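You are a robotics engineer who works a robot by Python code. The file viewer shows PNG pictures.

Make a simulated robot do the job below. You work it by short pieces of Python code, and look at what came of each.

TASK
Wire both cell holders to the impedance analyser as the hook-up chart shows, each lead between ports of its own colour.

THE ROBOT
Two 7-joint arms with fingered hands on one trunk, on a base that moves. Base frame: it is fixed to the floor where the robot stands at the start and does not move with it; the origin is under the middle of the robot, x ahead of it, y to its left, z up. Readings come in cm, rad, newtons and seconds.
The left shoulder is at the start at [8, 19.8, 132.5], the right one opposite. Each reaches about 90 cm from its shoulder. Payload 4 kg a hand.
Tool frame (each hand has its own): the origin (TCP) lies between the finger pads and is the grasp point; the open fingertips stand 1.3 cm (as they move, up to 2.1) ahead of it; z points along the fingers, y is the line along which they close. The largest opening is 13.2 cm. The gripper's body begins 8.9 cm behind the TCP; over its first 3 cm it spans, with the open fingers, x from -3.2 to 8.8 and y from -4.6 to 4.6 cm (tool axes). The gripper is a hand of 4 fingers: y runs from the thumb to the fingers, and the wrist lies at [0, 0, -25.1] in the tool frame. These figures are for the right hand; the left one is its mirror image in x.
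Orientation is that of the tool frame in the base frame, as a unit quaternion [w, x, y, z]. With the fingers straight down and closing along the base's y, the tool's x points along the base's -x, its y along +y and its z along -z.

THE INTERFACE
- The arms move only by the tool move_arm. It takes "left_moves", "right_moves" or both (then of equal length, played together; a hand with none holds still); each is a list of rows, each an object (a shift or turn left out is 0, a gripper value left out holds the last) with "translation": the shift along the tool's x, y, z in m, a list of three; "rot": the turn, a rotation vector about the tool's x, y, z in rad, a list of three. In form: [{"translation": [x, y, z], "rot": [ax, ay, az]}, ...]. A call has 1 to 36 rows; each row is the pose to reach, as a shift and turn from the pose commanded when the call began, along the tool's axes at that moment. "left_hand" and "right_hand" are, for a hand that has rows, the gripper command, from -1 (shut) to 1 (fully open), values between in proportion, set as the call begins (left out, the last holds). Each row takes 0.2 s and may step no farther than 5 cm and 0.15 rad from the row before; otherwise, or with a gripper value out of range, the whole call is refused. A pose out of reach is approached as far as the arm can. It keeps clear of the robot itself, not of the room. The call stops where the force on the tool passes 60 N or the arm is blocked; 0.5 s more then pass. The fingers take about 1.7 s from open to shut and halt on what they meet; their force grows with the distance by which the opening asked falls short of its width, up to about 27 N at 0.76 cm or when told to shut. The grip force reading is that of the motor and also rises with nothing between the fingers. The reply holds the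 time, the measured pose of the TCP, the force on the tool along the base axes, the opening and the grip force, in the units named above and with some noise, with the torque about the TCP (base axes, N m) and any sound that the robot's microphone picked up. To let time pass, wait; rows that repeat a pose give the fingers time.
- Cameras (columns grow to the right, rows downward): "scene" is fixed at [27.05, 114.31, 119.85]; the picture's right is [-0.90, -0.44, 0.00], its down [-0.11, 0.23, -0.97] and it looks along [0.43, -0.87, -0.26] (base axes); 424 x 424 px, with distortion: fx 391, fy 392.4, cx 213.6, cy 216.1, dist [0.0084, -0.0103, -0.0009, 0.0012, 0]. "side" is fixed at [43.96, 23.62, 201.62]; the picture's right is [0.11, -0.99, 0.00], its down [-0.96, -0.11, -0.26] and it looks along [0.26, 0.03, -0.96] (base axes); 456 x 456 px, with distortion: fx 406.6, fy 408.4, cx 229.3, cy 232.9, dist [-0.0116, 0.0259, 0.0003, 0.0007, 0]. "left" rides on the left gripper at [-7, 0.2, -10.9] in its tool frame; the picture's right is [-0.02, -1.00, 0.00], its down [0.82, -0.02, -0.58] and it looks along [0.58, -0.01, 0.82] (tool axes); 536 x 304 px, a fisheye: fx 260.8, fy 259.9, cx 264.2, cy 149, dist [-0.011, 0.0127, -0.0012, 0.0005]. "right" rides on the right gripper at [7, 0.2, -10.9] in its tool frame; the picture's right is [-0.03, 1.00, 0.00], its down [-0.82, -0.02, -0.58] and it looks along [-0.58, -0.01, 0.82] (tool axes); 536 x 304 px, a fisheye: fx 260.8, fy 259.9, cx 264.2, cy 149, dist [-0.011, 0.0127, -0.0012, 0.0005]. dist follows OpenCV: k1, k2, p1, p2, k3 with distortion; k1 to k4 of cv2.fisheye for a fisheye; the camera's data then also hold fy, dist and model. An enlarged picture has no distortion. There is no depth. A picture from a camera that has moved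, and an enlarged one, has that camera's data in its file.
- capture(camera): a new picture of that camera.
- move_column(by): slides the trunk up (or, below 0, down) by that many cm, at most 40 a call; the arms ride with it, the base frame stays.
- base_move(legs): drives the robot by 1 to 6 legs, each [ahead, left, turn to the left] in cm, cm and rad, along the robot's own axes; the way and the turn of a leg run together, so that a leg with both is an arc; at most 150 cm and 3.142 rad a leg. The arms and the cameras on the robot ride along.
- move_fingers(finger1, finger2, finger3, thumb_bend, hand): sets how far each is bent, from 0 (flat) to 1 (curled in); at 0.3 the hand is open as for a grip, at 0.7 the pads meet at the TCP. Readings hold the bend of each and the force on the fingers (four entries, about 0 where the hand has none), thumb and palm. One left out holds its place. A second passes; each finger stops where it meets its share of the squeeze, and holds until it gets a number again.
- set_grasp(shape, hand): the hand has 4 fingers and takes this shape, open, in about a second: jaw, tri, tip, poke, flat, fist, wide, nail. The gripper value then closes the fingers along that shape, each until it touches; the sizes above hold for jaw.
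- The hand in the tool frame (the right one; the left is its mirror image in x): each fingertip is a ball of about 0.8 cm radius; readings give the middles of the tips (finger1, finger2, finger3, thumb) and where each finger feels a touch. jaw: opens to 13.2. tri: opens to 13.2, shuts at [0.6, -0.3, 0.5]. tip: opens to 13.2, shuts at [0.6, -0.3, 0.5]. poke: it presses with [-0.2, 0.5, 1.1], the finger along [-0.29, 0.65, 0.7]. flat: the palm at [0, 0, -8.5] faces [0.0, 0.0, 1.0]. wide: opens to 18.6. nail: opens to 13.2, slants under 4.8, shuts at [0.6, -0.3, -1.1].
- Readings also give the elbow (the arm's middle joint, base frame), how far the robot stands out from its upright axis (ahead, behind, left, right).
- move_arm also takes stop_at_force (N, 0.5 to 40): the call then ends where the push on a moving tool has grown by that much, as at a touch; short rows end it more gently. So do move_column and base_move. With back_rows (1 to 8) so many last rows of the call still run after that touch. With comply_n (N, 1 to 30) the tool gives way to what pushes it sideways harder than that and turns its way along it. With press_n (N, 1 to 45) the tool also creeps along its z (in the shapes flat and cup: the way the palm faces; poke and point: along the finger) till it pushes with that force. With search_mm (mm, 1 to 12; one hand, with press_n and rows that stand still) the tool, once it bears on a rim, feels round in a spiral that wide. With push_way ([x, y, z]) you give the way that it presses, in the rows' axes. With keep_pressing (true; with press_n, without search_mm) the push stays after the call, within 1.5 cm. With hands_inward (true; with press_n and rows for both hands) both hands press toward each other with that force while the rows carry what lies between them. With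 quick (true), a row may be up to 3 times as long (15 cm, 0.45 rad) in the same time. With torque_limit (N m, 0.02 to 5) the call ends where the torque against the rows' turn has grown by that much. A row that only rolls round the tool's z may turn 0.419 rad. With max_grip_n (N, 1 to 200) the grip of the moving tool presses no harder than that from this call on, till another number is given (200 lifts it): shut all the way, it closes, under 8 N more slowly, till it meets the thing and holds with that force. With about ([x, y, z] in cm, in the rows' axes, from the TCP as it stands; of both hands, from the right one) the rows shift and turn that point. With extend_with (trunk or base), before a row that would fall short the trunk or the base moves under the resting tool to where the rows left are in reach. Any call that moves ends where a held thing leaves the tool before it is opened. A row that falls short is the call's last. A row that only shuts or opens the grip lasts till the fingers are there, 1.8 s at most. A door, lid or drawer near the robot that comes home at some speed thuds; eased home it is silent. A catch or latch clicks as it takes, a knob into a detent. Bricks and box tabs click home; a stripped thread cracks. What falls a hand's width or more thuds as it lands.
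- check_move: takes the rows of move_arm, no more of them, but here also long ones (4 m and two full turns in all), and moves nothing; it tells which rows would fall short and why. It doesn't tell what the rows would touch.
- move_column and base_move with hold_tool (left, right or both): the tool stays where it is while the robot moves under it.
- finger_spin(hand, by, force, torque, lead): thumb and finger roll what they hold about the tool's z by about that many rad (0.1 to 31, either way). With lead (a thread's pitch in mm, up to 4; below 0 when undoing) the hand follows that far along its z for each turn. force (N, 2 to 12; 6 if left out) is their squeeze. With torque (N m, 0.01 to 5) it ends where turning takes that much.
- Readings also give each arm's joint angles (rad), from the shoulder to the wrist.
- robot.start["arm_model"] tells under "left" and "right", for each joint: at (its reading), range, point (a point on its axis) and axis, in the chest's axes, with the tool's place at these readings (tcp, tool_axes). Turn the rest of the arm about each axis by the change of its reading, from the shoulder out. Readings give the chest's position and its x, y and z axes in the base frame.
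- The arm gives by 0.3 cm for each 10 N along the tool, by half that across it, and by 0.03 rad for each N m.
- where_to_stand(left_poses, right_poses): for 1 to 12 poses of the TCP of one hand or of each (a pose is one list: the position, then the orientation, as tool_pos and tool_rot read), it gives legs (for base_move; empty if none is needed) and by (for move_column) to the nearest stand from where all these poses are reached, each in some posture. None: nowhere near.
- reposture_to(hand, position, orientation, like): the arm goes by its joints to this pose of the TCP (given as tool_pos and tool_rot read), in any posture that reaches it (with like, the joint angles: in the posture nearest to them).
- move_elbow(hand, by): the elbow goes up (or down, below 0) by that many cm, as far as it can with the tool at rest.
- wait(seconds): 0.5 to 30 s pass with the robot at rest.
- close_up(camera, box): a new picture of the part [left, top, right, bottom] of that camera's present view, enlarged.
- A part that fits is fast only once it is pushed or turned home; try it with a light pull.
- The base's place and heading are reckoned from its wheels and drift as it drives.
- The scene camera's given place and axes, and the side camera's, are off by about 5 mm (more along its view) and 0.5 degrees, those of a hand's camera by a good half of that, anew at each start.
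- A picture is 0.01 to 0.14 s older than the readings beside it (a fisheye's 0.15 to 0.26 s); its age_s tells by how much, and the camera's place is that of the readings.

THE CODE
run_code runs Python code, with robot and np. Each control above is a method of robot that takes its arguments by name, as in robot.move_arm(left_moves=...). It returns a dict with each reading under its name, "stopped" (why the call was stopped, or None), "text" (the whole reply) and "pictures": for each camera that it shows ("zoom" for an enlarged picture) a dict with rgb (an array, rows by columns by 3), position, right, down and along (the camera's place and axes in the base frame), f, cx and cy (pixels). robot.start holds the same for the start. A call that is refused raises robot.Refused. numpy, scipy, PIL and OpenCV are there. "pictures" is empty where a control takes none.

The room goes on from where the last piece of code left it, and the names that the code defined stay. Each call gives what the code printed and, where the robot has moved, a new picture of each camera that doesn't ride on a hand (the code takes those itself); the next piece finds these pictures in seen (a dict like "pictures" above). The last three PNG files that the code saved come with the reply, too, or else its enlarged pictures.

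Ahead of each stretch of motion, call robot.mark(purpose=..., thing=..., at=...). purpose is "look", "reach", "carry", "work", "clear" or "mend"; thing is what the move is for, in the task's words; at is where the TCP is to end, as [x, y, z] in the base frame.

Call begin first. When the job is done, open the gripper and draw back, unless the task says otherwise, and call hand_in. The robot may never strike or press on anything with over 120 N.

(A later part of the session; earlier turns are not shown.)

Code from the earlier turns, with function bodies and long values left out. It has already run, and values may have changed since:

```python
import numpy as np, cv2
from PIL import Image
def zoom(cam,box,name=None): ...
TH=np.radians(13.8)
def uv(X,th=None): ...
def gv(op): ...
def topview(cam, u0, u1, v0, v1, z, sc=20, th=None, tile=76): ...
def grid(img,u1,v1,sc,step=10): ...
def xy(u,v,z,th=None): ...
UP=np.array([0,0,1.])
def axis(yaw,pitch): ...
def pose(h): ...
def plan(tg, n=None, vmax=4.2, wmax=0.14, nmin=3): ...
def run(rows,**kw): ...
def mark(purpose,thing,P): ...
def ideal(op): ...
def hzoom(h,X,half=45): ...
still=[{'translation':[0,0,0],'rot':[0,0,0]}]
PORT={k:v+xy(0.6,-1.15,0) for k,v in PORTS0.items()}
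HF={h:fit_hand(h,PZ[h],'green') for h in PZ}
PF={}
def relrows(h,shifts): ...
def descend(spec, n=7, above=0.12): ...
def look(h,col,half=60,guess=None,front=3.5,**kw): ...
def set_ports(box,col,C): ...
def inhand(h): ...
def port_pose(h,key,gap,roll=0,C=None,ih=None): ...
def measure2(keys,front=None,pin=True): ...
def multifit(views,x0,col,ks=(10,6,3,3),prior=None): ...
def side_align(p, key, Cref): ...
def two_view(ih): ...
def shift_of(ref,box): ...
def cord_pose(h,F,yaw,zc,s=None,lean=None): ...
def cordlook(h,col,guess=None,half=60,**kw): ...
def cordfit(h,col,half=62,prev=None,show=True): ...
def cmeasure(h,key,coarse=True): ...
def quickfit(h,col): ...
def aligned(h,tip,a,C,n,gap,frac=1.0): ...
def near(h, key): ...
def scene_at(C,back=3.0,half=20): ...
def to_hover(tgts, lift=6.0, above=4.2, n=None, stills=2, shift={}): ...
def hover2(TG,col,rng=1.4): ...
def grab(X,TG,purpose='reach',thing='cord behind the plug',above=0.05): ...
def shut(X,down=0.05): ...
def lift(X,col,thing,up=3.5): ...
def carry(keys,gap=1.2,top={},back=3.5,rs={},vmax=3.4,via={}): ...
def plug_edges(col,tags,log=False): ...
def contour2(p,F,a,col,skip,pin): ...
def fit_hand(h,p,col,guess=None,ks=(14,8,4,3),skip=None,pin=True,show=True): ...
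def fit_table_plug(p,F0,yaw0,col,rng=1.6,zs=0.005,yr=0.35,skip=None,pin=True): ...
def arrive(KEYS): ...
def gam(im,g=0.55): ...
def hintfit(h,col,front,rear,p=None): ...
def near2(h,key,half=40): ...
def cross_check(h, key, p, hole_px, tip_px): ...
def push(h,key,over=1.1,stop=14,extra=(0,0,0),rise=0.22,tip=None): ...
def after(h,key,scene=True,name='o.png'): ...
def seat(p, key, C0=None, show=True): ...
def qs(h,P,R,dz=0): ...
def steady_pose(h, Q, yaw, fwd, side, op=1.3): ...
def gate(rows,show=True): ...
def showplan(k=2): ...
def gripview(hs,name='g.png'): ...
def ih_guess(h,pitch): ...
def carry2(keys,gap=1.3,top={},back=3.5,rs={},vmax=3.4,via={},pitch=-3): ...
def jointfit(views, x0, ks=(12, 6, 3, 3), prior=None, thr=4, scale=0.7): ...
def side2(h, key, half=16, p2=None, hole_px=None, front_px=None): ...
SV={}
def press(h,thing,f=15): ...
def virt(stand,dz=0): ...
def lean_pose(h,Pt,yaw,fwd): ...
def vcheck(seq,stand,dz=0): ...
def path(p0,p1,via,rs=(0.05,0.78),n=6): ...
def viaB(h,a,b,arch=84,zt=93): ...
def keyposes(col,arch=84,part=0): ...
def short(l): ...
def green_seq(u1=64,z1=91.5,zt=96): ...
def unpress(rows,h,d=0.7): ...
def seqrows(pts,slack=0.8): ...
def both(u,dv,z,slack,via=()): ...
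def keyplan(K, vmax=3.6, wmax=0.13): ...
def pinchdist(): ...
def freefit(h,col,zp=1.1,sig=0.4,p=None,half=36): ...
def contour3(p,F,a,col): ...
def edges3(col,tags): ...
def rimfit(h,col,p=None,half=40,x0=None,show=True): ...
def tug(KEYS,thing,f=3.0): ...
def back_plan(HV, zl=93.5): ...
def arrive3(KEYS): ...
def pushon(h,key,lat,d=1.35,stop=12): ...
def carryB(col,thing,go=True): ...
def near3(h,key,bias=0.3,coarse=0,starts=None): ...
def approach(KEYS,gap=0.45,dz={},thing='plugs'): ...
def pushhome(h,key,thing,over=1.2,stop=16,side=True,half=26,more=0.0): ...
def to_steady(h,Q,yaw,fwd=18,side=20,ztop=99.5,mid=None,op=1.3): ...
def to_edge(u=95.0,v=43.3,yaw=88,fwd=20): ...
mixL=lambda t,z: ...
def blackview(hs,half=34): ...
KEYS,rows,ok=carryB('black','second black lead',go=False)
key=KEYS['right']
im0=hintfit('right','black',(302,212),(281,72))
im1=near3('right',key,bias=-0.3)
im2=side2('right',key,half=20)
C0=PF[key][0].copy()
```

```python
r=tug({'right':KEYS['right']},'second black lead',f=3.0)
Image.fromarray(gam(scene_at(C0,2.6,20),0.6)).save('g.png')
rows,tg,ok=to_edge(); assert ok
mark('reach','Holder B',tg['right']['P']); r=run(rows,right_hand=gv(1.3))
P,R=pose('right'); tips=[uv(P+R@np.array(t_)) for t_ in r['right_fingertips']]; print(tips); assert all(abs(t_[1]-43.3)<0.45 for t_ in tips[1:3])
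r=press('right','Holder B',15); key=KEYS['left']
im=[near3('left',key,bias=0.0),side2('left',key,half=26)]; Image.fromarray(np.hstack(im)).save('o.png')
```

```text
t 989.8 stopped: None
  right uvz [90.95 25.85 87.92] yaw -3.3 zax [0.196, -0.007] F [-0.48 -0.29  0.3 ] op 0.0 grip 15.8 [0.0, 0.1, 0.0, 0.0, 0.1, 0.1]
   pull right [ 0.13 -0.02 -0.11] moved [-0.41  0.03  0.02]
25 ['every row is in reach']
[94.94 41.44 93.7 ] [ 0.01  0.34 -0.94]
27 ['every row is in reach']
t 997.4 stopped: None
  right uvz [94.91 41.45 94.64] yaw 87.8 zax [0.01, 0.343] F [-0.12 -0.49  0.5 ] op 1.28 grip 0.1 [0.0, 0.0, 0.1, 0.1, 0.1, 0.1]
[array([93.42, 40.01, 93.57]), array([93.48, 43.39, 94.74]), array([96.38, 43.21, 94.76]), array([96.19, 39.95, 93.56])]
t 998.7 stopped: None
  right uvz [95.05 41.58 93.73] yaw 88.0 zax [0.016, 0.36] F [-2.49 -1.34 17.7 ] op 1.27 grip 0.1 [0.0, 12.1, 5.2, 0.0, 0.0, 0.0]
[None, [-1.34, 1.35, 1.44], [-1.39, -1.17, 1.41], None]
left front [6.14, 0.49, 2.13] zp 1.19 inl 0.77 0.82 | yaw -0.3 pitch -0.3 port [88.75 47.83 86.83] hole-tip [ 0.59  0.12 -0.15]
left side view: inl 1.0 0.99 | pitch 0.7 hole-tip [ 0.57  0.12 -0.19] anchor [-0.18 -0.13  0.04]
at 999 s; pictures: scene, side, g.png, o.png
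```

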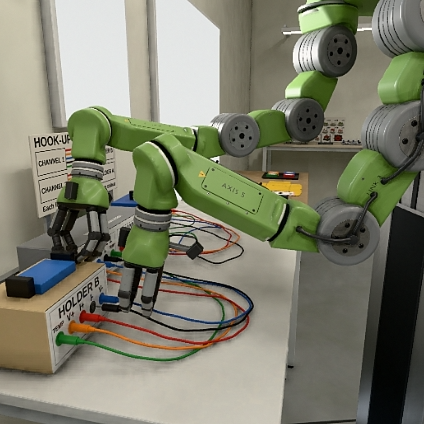

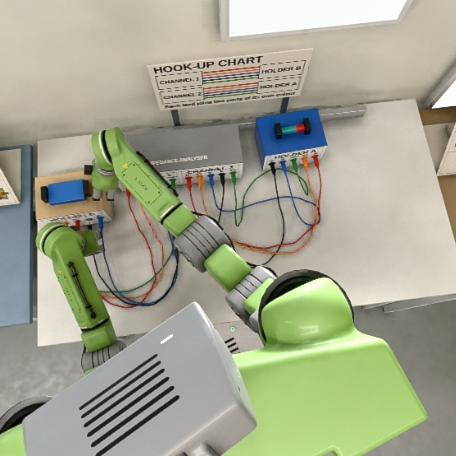

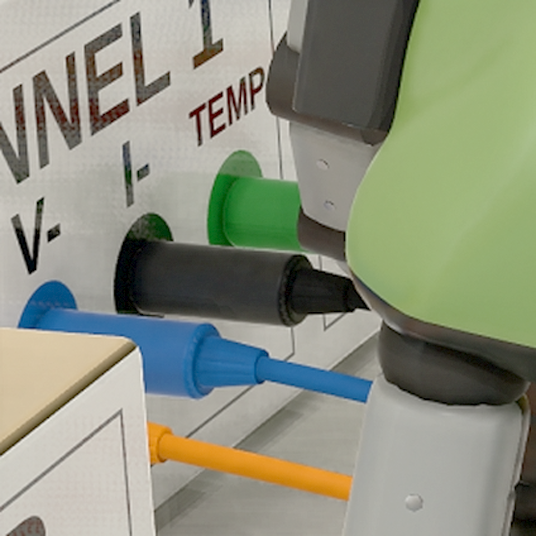

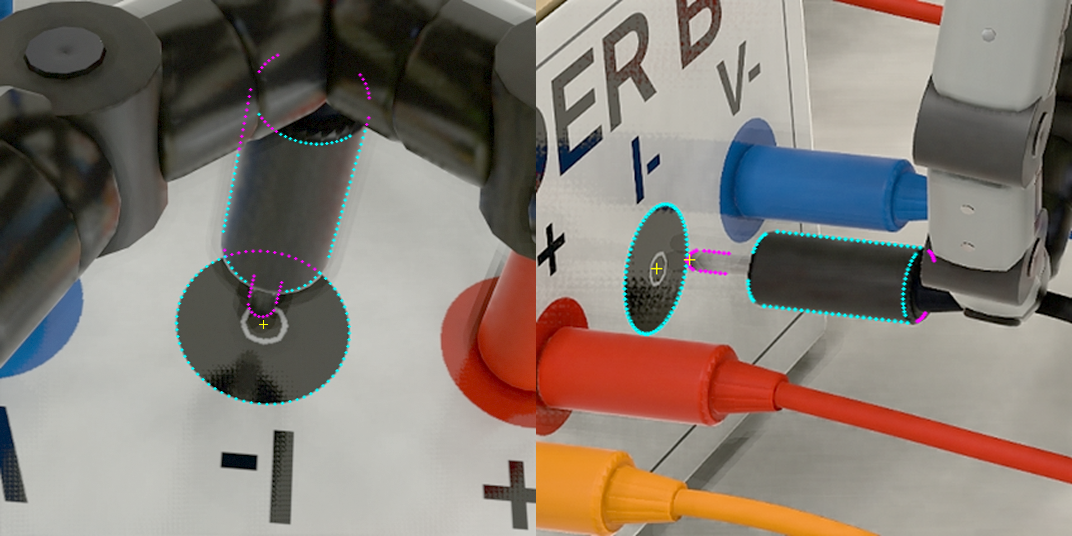

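```python
r=pushhome('left',key,'second black lead',over=1.2,stop=16,more=0.05)
```

```text
rise 0.31
t 1003.0 stopped: stopped in row 19 (left hand): the force on the tool changed by as much as was asked; the commanded pose now lies on the row's line, as far along as the tool got
  left uvz [82.43 47.24 87.7 ] yaw 8.8 zax [0.194, 0.023] F [-6.71 -1.75 -0.6 ] op 0.0 grip 15.9 [0.1, 14.2, 13.6, 0.0, 0.0, 0.0]
  >> heard: snap
  >> stopped in row 19 (left hand): the force on the tool changed by as much as was asked; the commanded pose now lies on the row's line, as far along as the tool got
   moved [ 2.13  0.06 -0.11] of 3.19 rows 21
at 1003 s; pictures: scene, side, o.png
```

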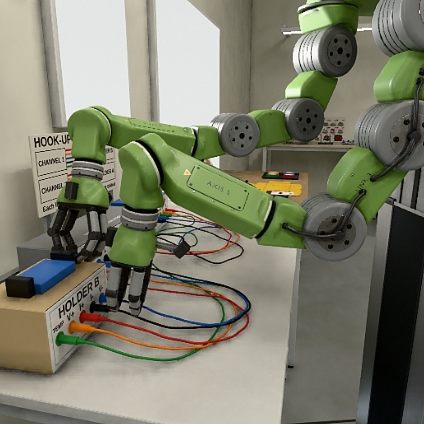

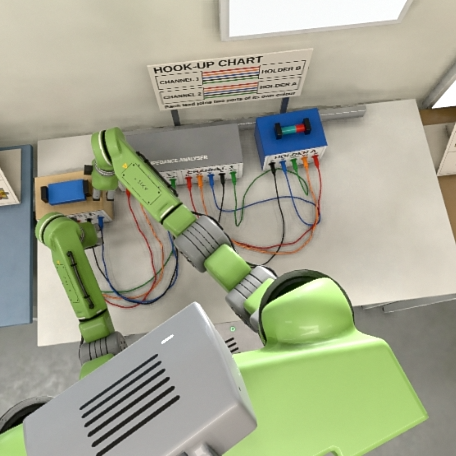

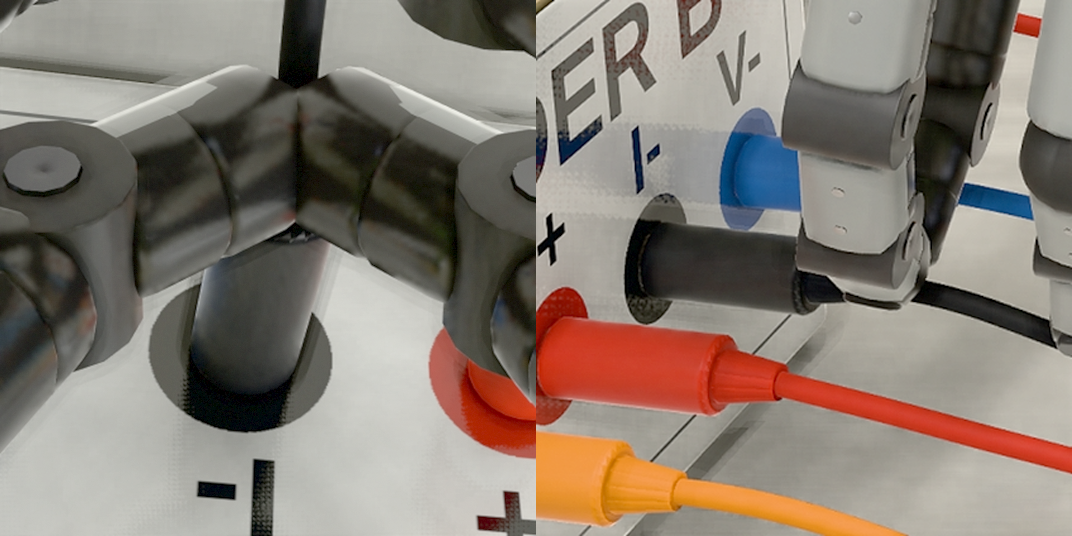

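```python
r=tug({'left':KEYS['left']},'second black lead',f=3.0)
Image.fromarray(gam(scene_at(PF[key][0],2.6,26),0.6)).save('s.png')
aL,aR=uv(pose('left')[0]),uv(pose('right')[0])
EL=lean_pose('left',xy(71,47,98),TH+np.radians(9),12); ER=lean_pose('right',xy(83,2,101),TH+np.radians(45),20)
K={'left':([(xy(aL[0]-0.3,aL[1],aL[2]+3),0),(xy(79,47,95),0.3),(EL[0],1)],EL[1]),'right':([(xy(aR[0]-0.3,aR[1]-1,aR[2]+2.6),0),(xy(90,25,100),0.35),(ER[0],1)],ER[1])}
rows=keyplan(K,vmax=3.8); rows={k:still*2+v for k,v in rows.items()}; unpress(rows,'right',0.5); ok=gate(rows); showplan(2)
```

```text
t 1005.3 stopped: None
  left uvz [82.02 47.42 87.84] yaw 9.0 zax [0.2, 0.023] F [-0.19 -0.36 -0.6 ] op 0.0 grip 16.1 [0.0, 0.0, 0.0, 0.0, 0.0, 0.0]
   pull left [-0.07 -0.02  0.06] moved [-0.41  0.18  0.14]
19 ['every row is in reach']
left [[82.0, 47.4, 88.3], [81.7, 47.4, 91.0], [80.9, 47.3, 93.1], [79.6, 47.1, 94.5], [78.1, 46.9, 95.7], [76.0, 46.9, 96.7], [73.5, 46.9, 97.5], [71.6, 47.0, 97.9], [71.0, 47.0, 98.0]]
right [[94.9, 41.5, 94.2], [94.6, 40.5, 96.5], [93.2, 35.8, 98.5], [91.0, 28.2, 99.7], [88.9, 21.3, 100.3], [86.8, 14.5, 100.7], [84.8, 7.9, 100.9], [83.4, 3.4, 101.0], [83.0, 2.0, 101.0]]
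at 1005 s; pictures: scene, side, s.png
```

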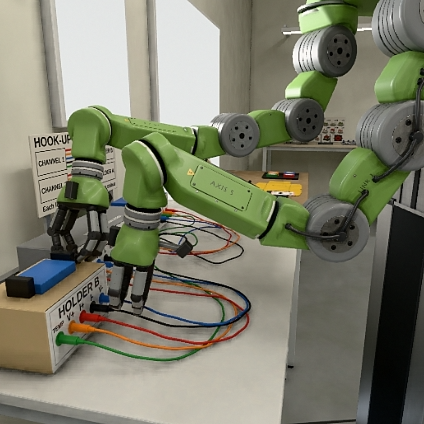

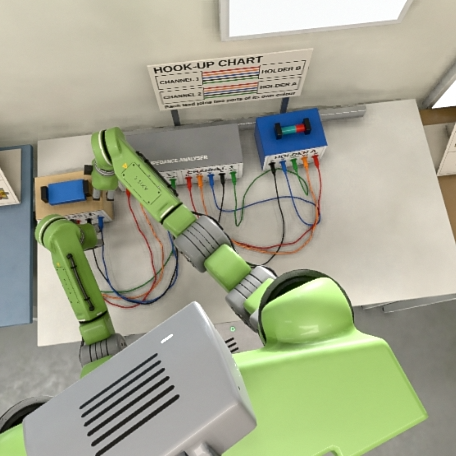

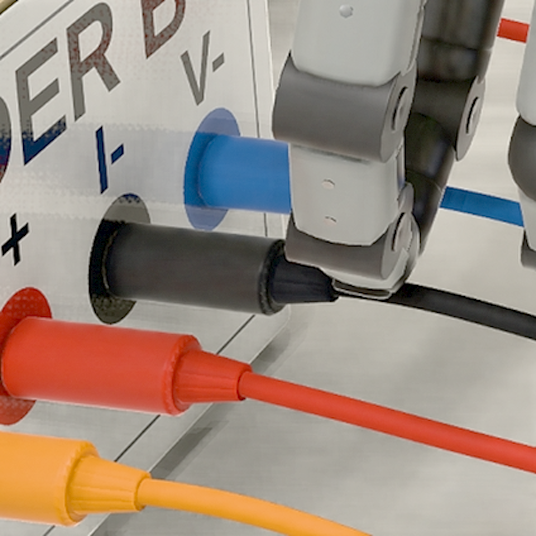

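```python
rows={**relrows('left',[UP*0,UP*0,xy(-0.1,0,1.0),xy(-0.4,0,3.0),xy(-1.2,0,5.2),xy(-2.4,0,6.8)]),**relrows('right',[UP*0.3,UP*0.8,xy(0,-0.3,1.8),xy(-0.3,-1.3,3.2),xy(-1.0,-3.6,4.4),xy(-2,-6.5,5.3)])}
assert gate(rows); mark('clear','second black lead',EL[0]); r=run(rows,left_hand=gv(1.3))
rows=plan({'left':dict(P=EL[0],R=EL[1]),'right':dict(P=ER[0],R=ER[1])},vmax=3.8); assert gate(rows)
r=run(rows,left_hand=1,right_hand=1)
tv=topview('side',78,116,-30,66,86.85,sc=17); Image.fromarray(grid(tv,116,66,17)).save('tv.png')
ims=[gam(scene_at(PORT['B','red'],2.6,40),0.7),gam(scene_at(PORT['1','black'],2.6,22),0.7),gam(scene_at(PORT['2','blue'],2.6,20),0.7),gam(scene_at(PORT['A','green'],2.6,16),0.7)]
Image.fromarray(np.vstack([np.hstack(ims[:2]),np.hstack(ims[2:])])).save('s.png')
```

```text
6 ['every row is in reach']
t 1007.7 stopped: None
  left uvz [79.52 47.17 94.72] yaw 9.1 zax [0.202, 0.023] F [ 0.29 -0.07  0.6 ] op 1.26 grip 0.1 [0.0, 0.1, 0.0, 0.0, 0.0, 0.1]
  right uvz [92.99 34.97 98.35] yaw 87.8 zax [0.012, 0.344] F [ 0.53 -0.34  0.7 ] op 1.25 grip 0.2 [0.0, 0.0, 0.0, 0.1, 0.1, 0.1]
13 ['every row is in reach']
t 1011.7 stopped: None
  left uvz [71.02 47.16 97.97] yaw 8.7 zax [0.202, 0.031] F [ 0.97  0.59 -0.5 ] op 13.1 grip 0.0 [0.1, 0.0, 0.1, 0.0, 0.0, 0.0]
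  right uvz [ 83.05   2.02 100.96] yaw 45.3 zax [0.243, 0.24] F [-0.63  0.77  0.6 ] op 13.12 grip 0.0 [0.0, 0.0, 0.0, 0.1, 0.0, 0.0]
at 1012 s; pictures: scene, side, tv.png, s.png
```

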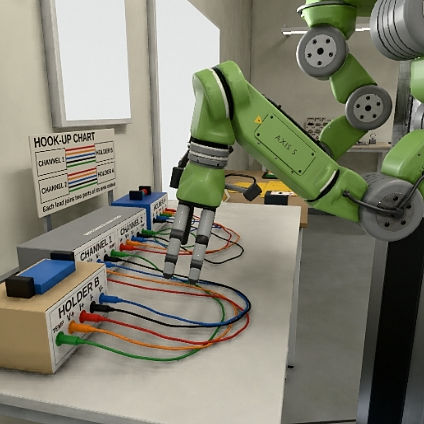

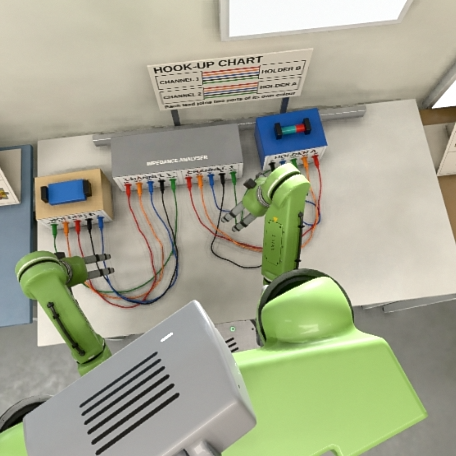

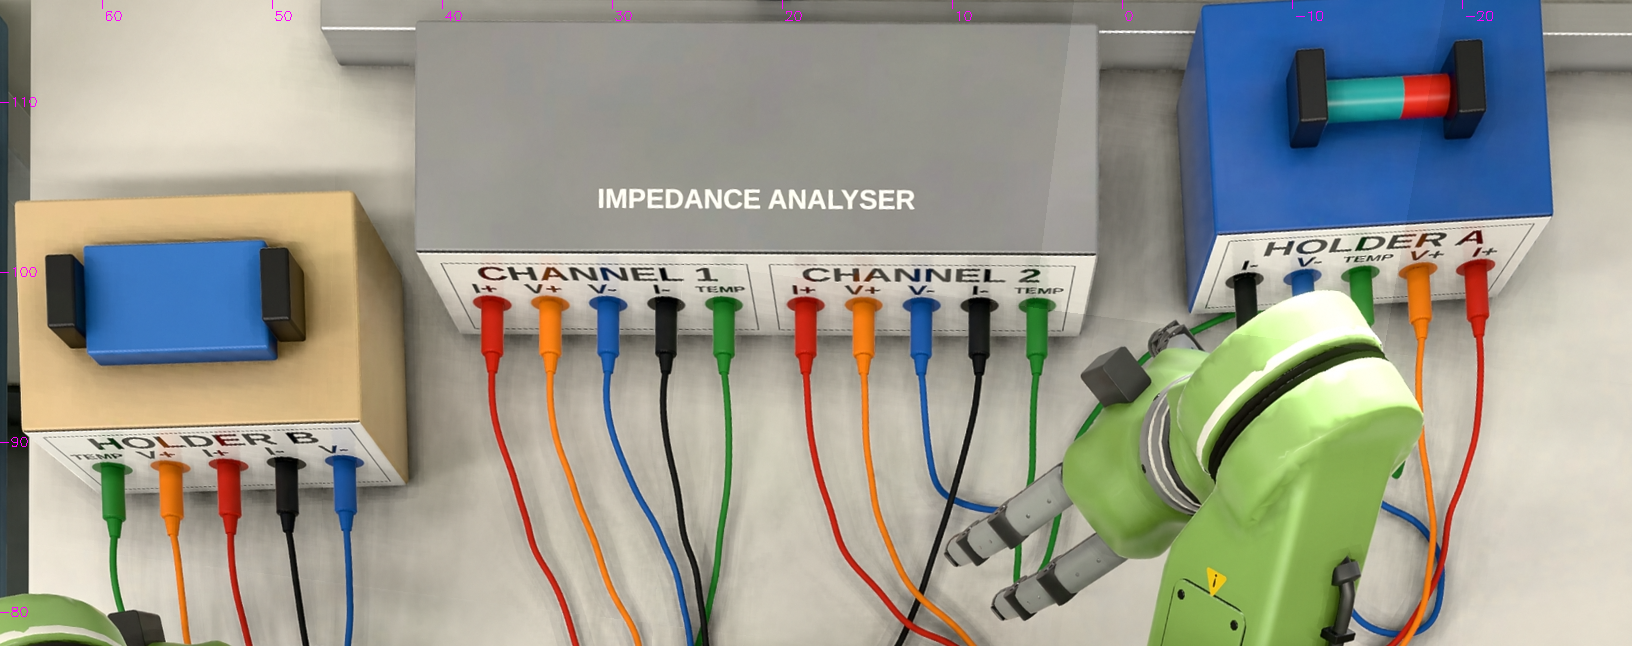

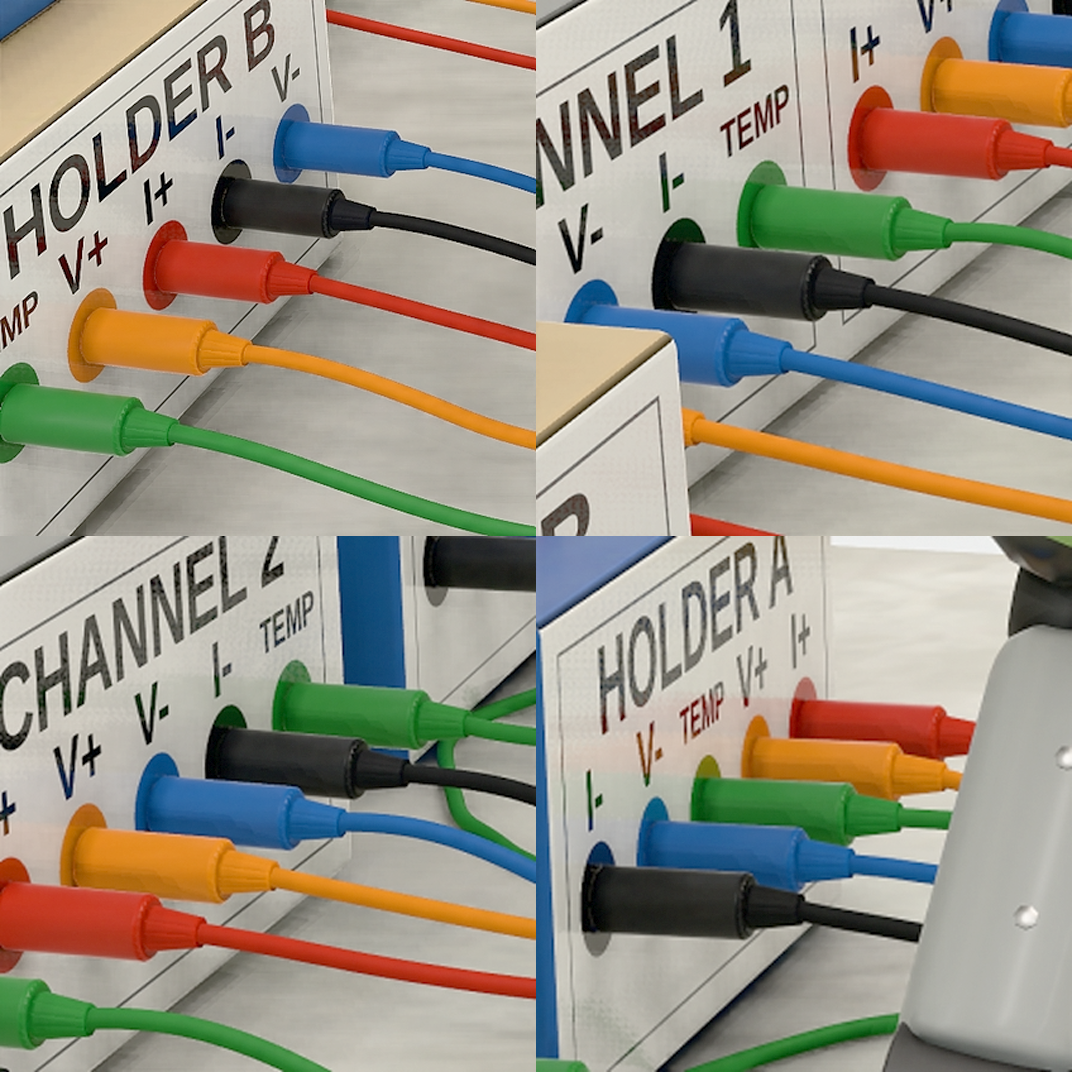

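```python
a=zoom('side',[140,35,325,125]); b=zoom('scene',[20,125,125,225])
Image.fromarray(np.hstack([cv2.resize(a['rgb'],(1040,int(1040*a['rgb'].shape[0]/a['rgb'].shape[1])),interpolation=cv2.INTER_CUBIC)[:500],cv2.resize(b['rgb'],(520,500),interpolation=cv2.INTER_CUBIC)])).save('o.png')
s0=robot.start['pictures']['side']['rgb']; s1=robot.capture(camera='side')['pictures']['side']['rgb']
c=lambda s:cv2.resize(s[90:240,20:345],None,fx=4,fy=4,interpolation=cv2.INTER_CUBIC)
Image.fromarray(np.vstack([c(s0),(c(s0)//2+c(s1)//2)])).save('g.png')
# the Channel 1 red and orange plugs, hidden from the scene camera, from the left hand's camera
pl=hzoom('left',PORT['1','orange']-axis(TH,0)*2,34); Image.fromarray(gam(pl['rgb'],0.7)).save('s.png')
```

```text
at 1012 s; pictures: o.png, g.png, s.png
```

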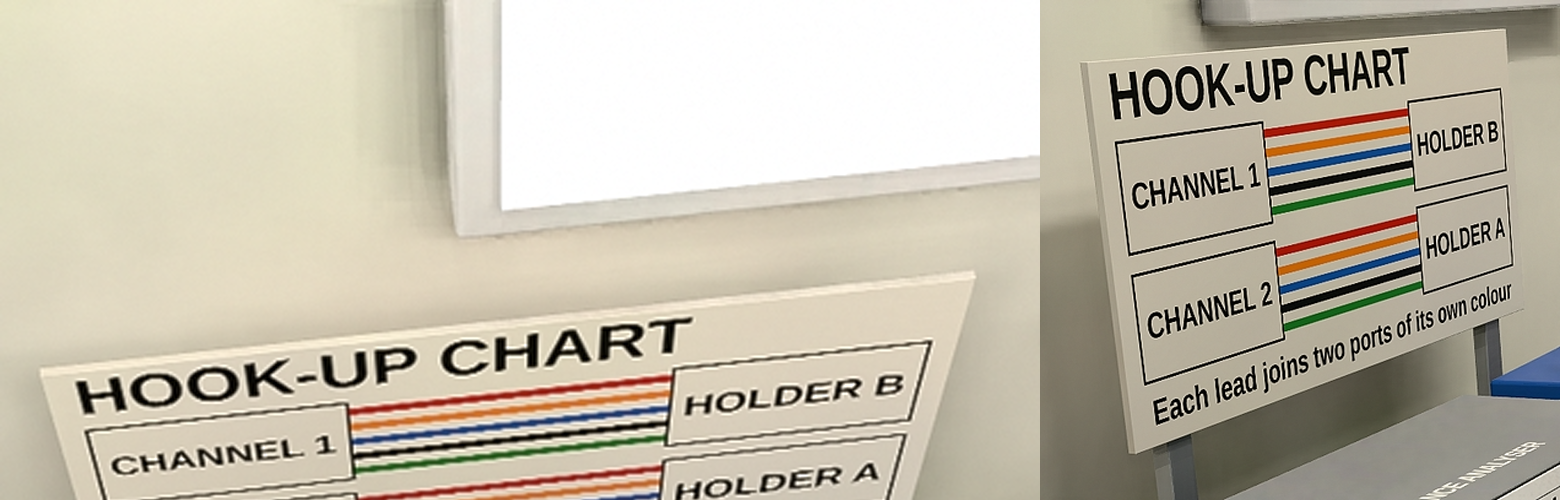

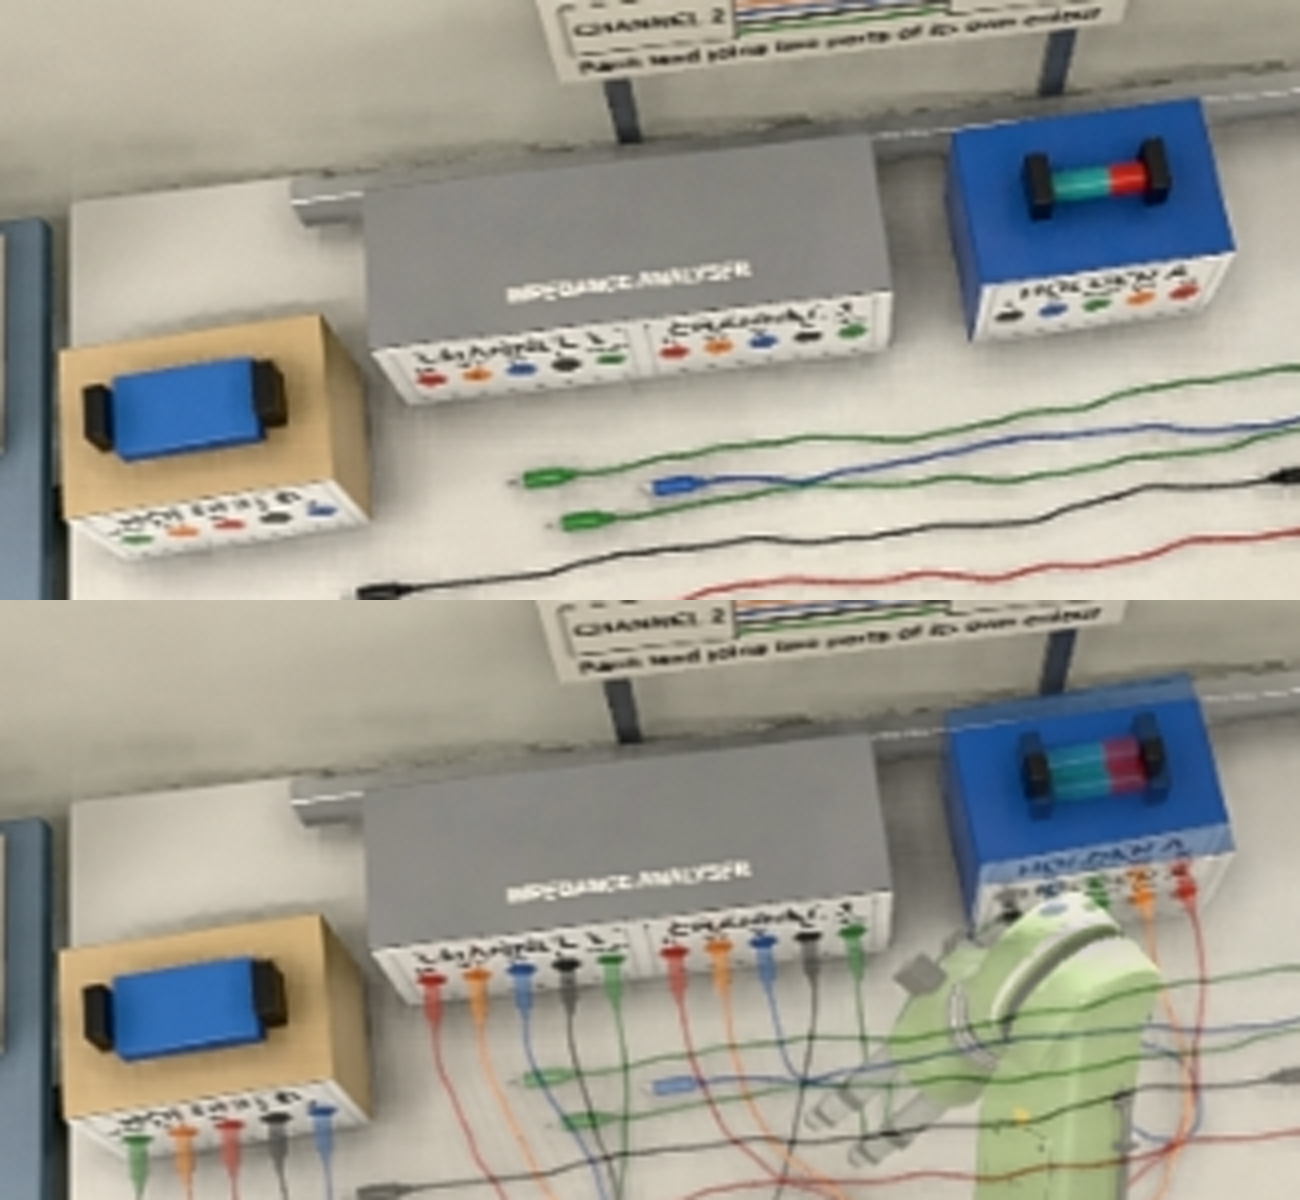

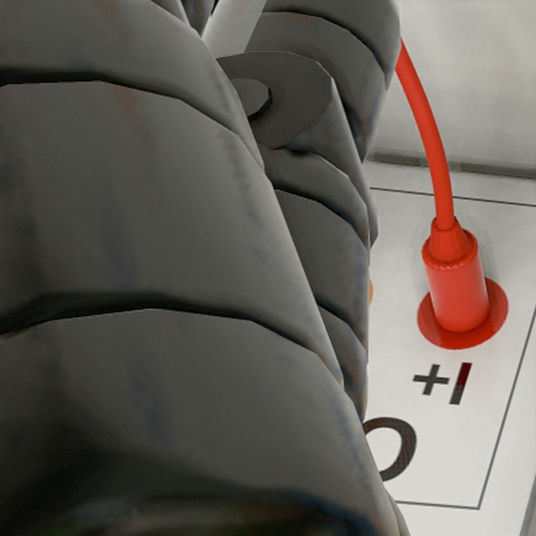

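Request:
hand_in()

```text
Handed in.
```

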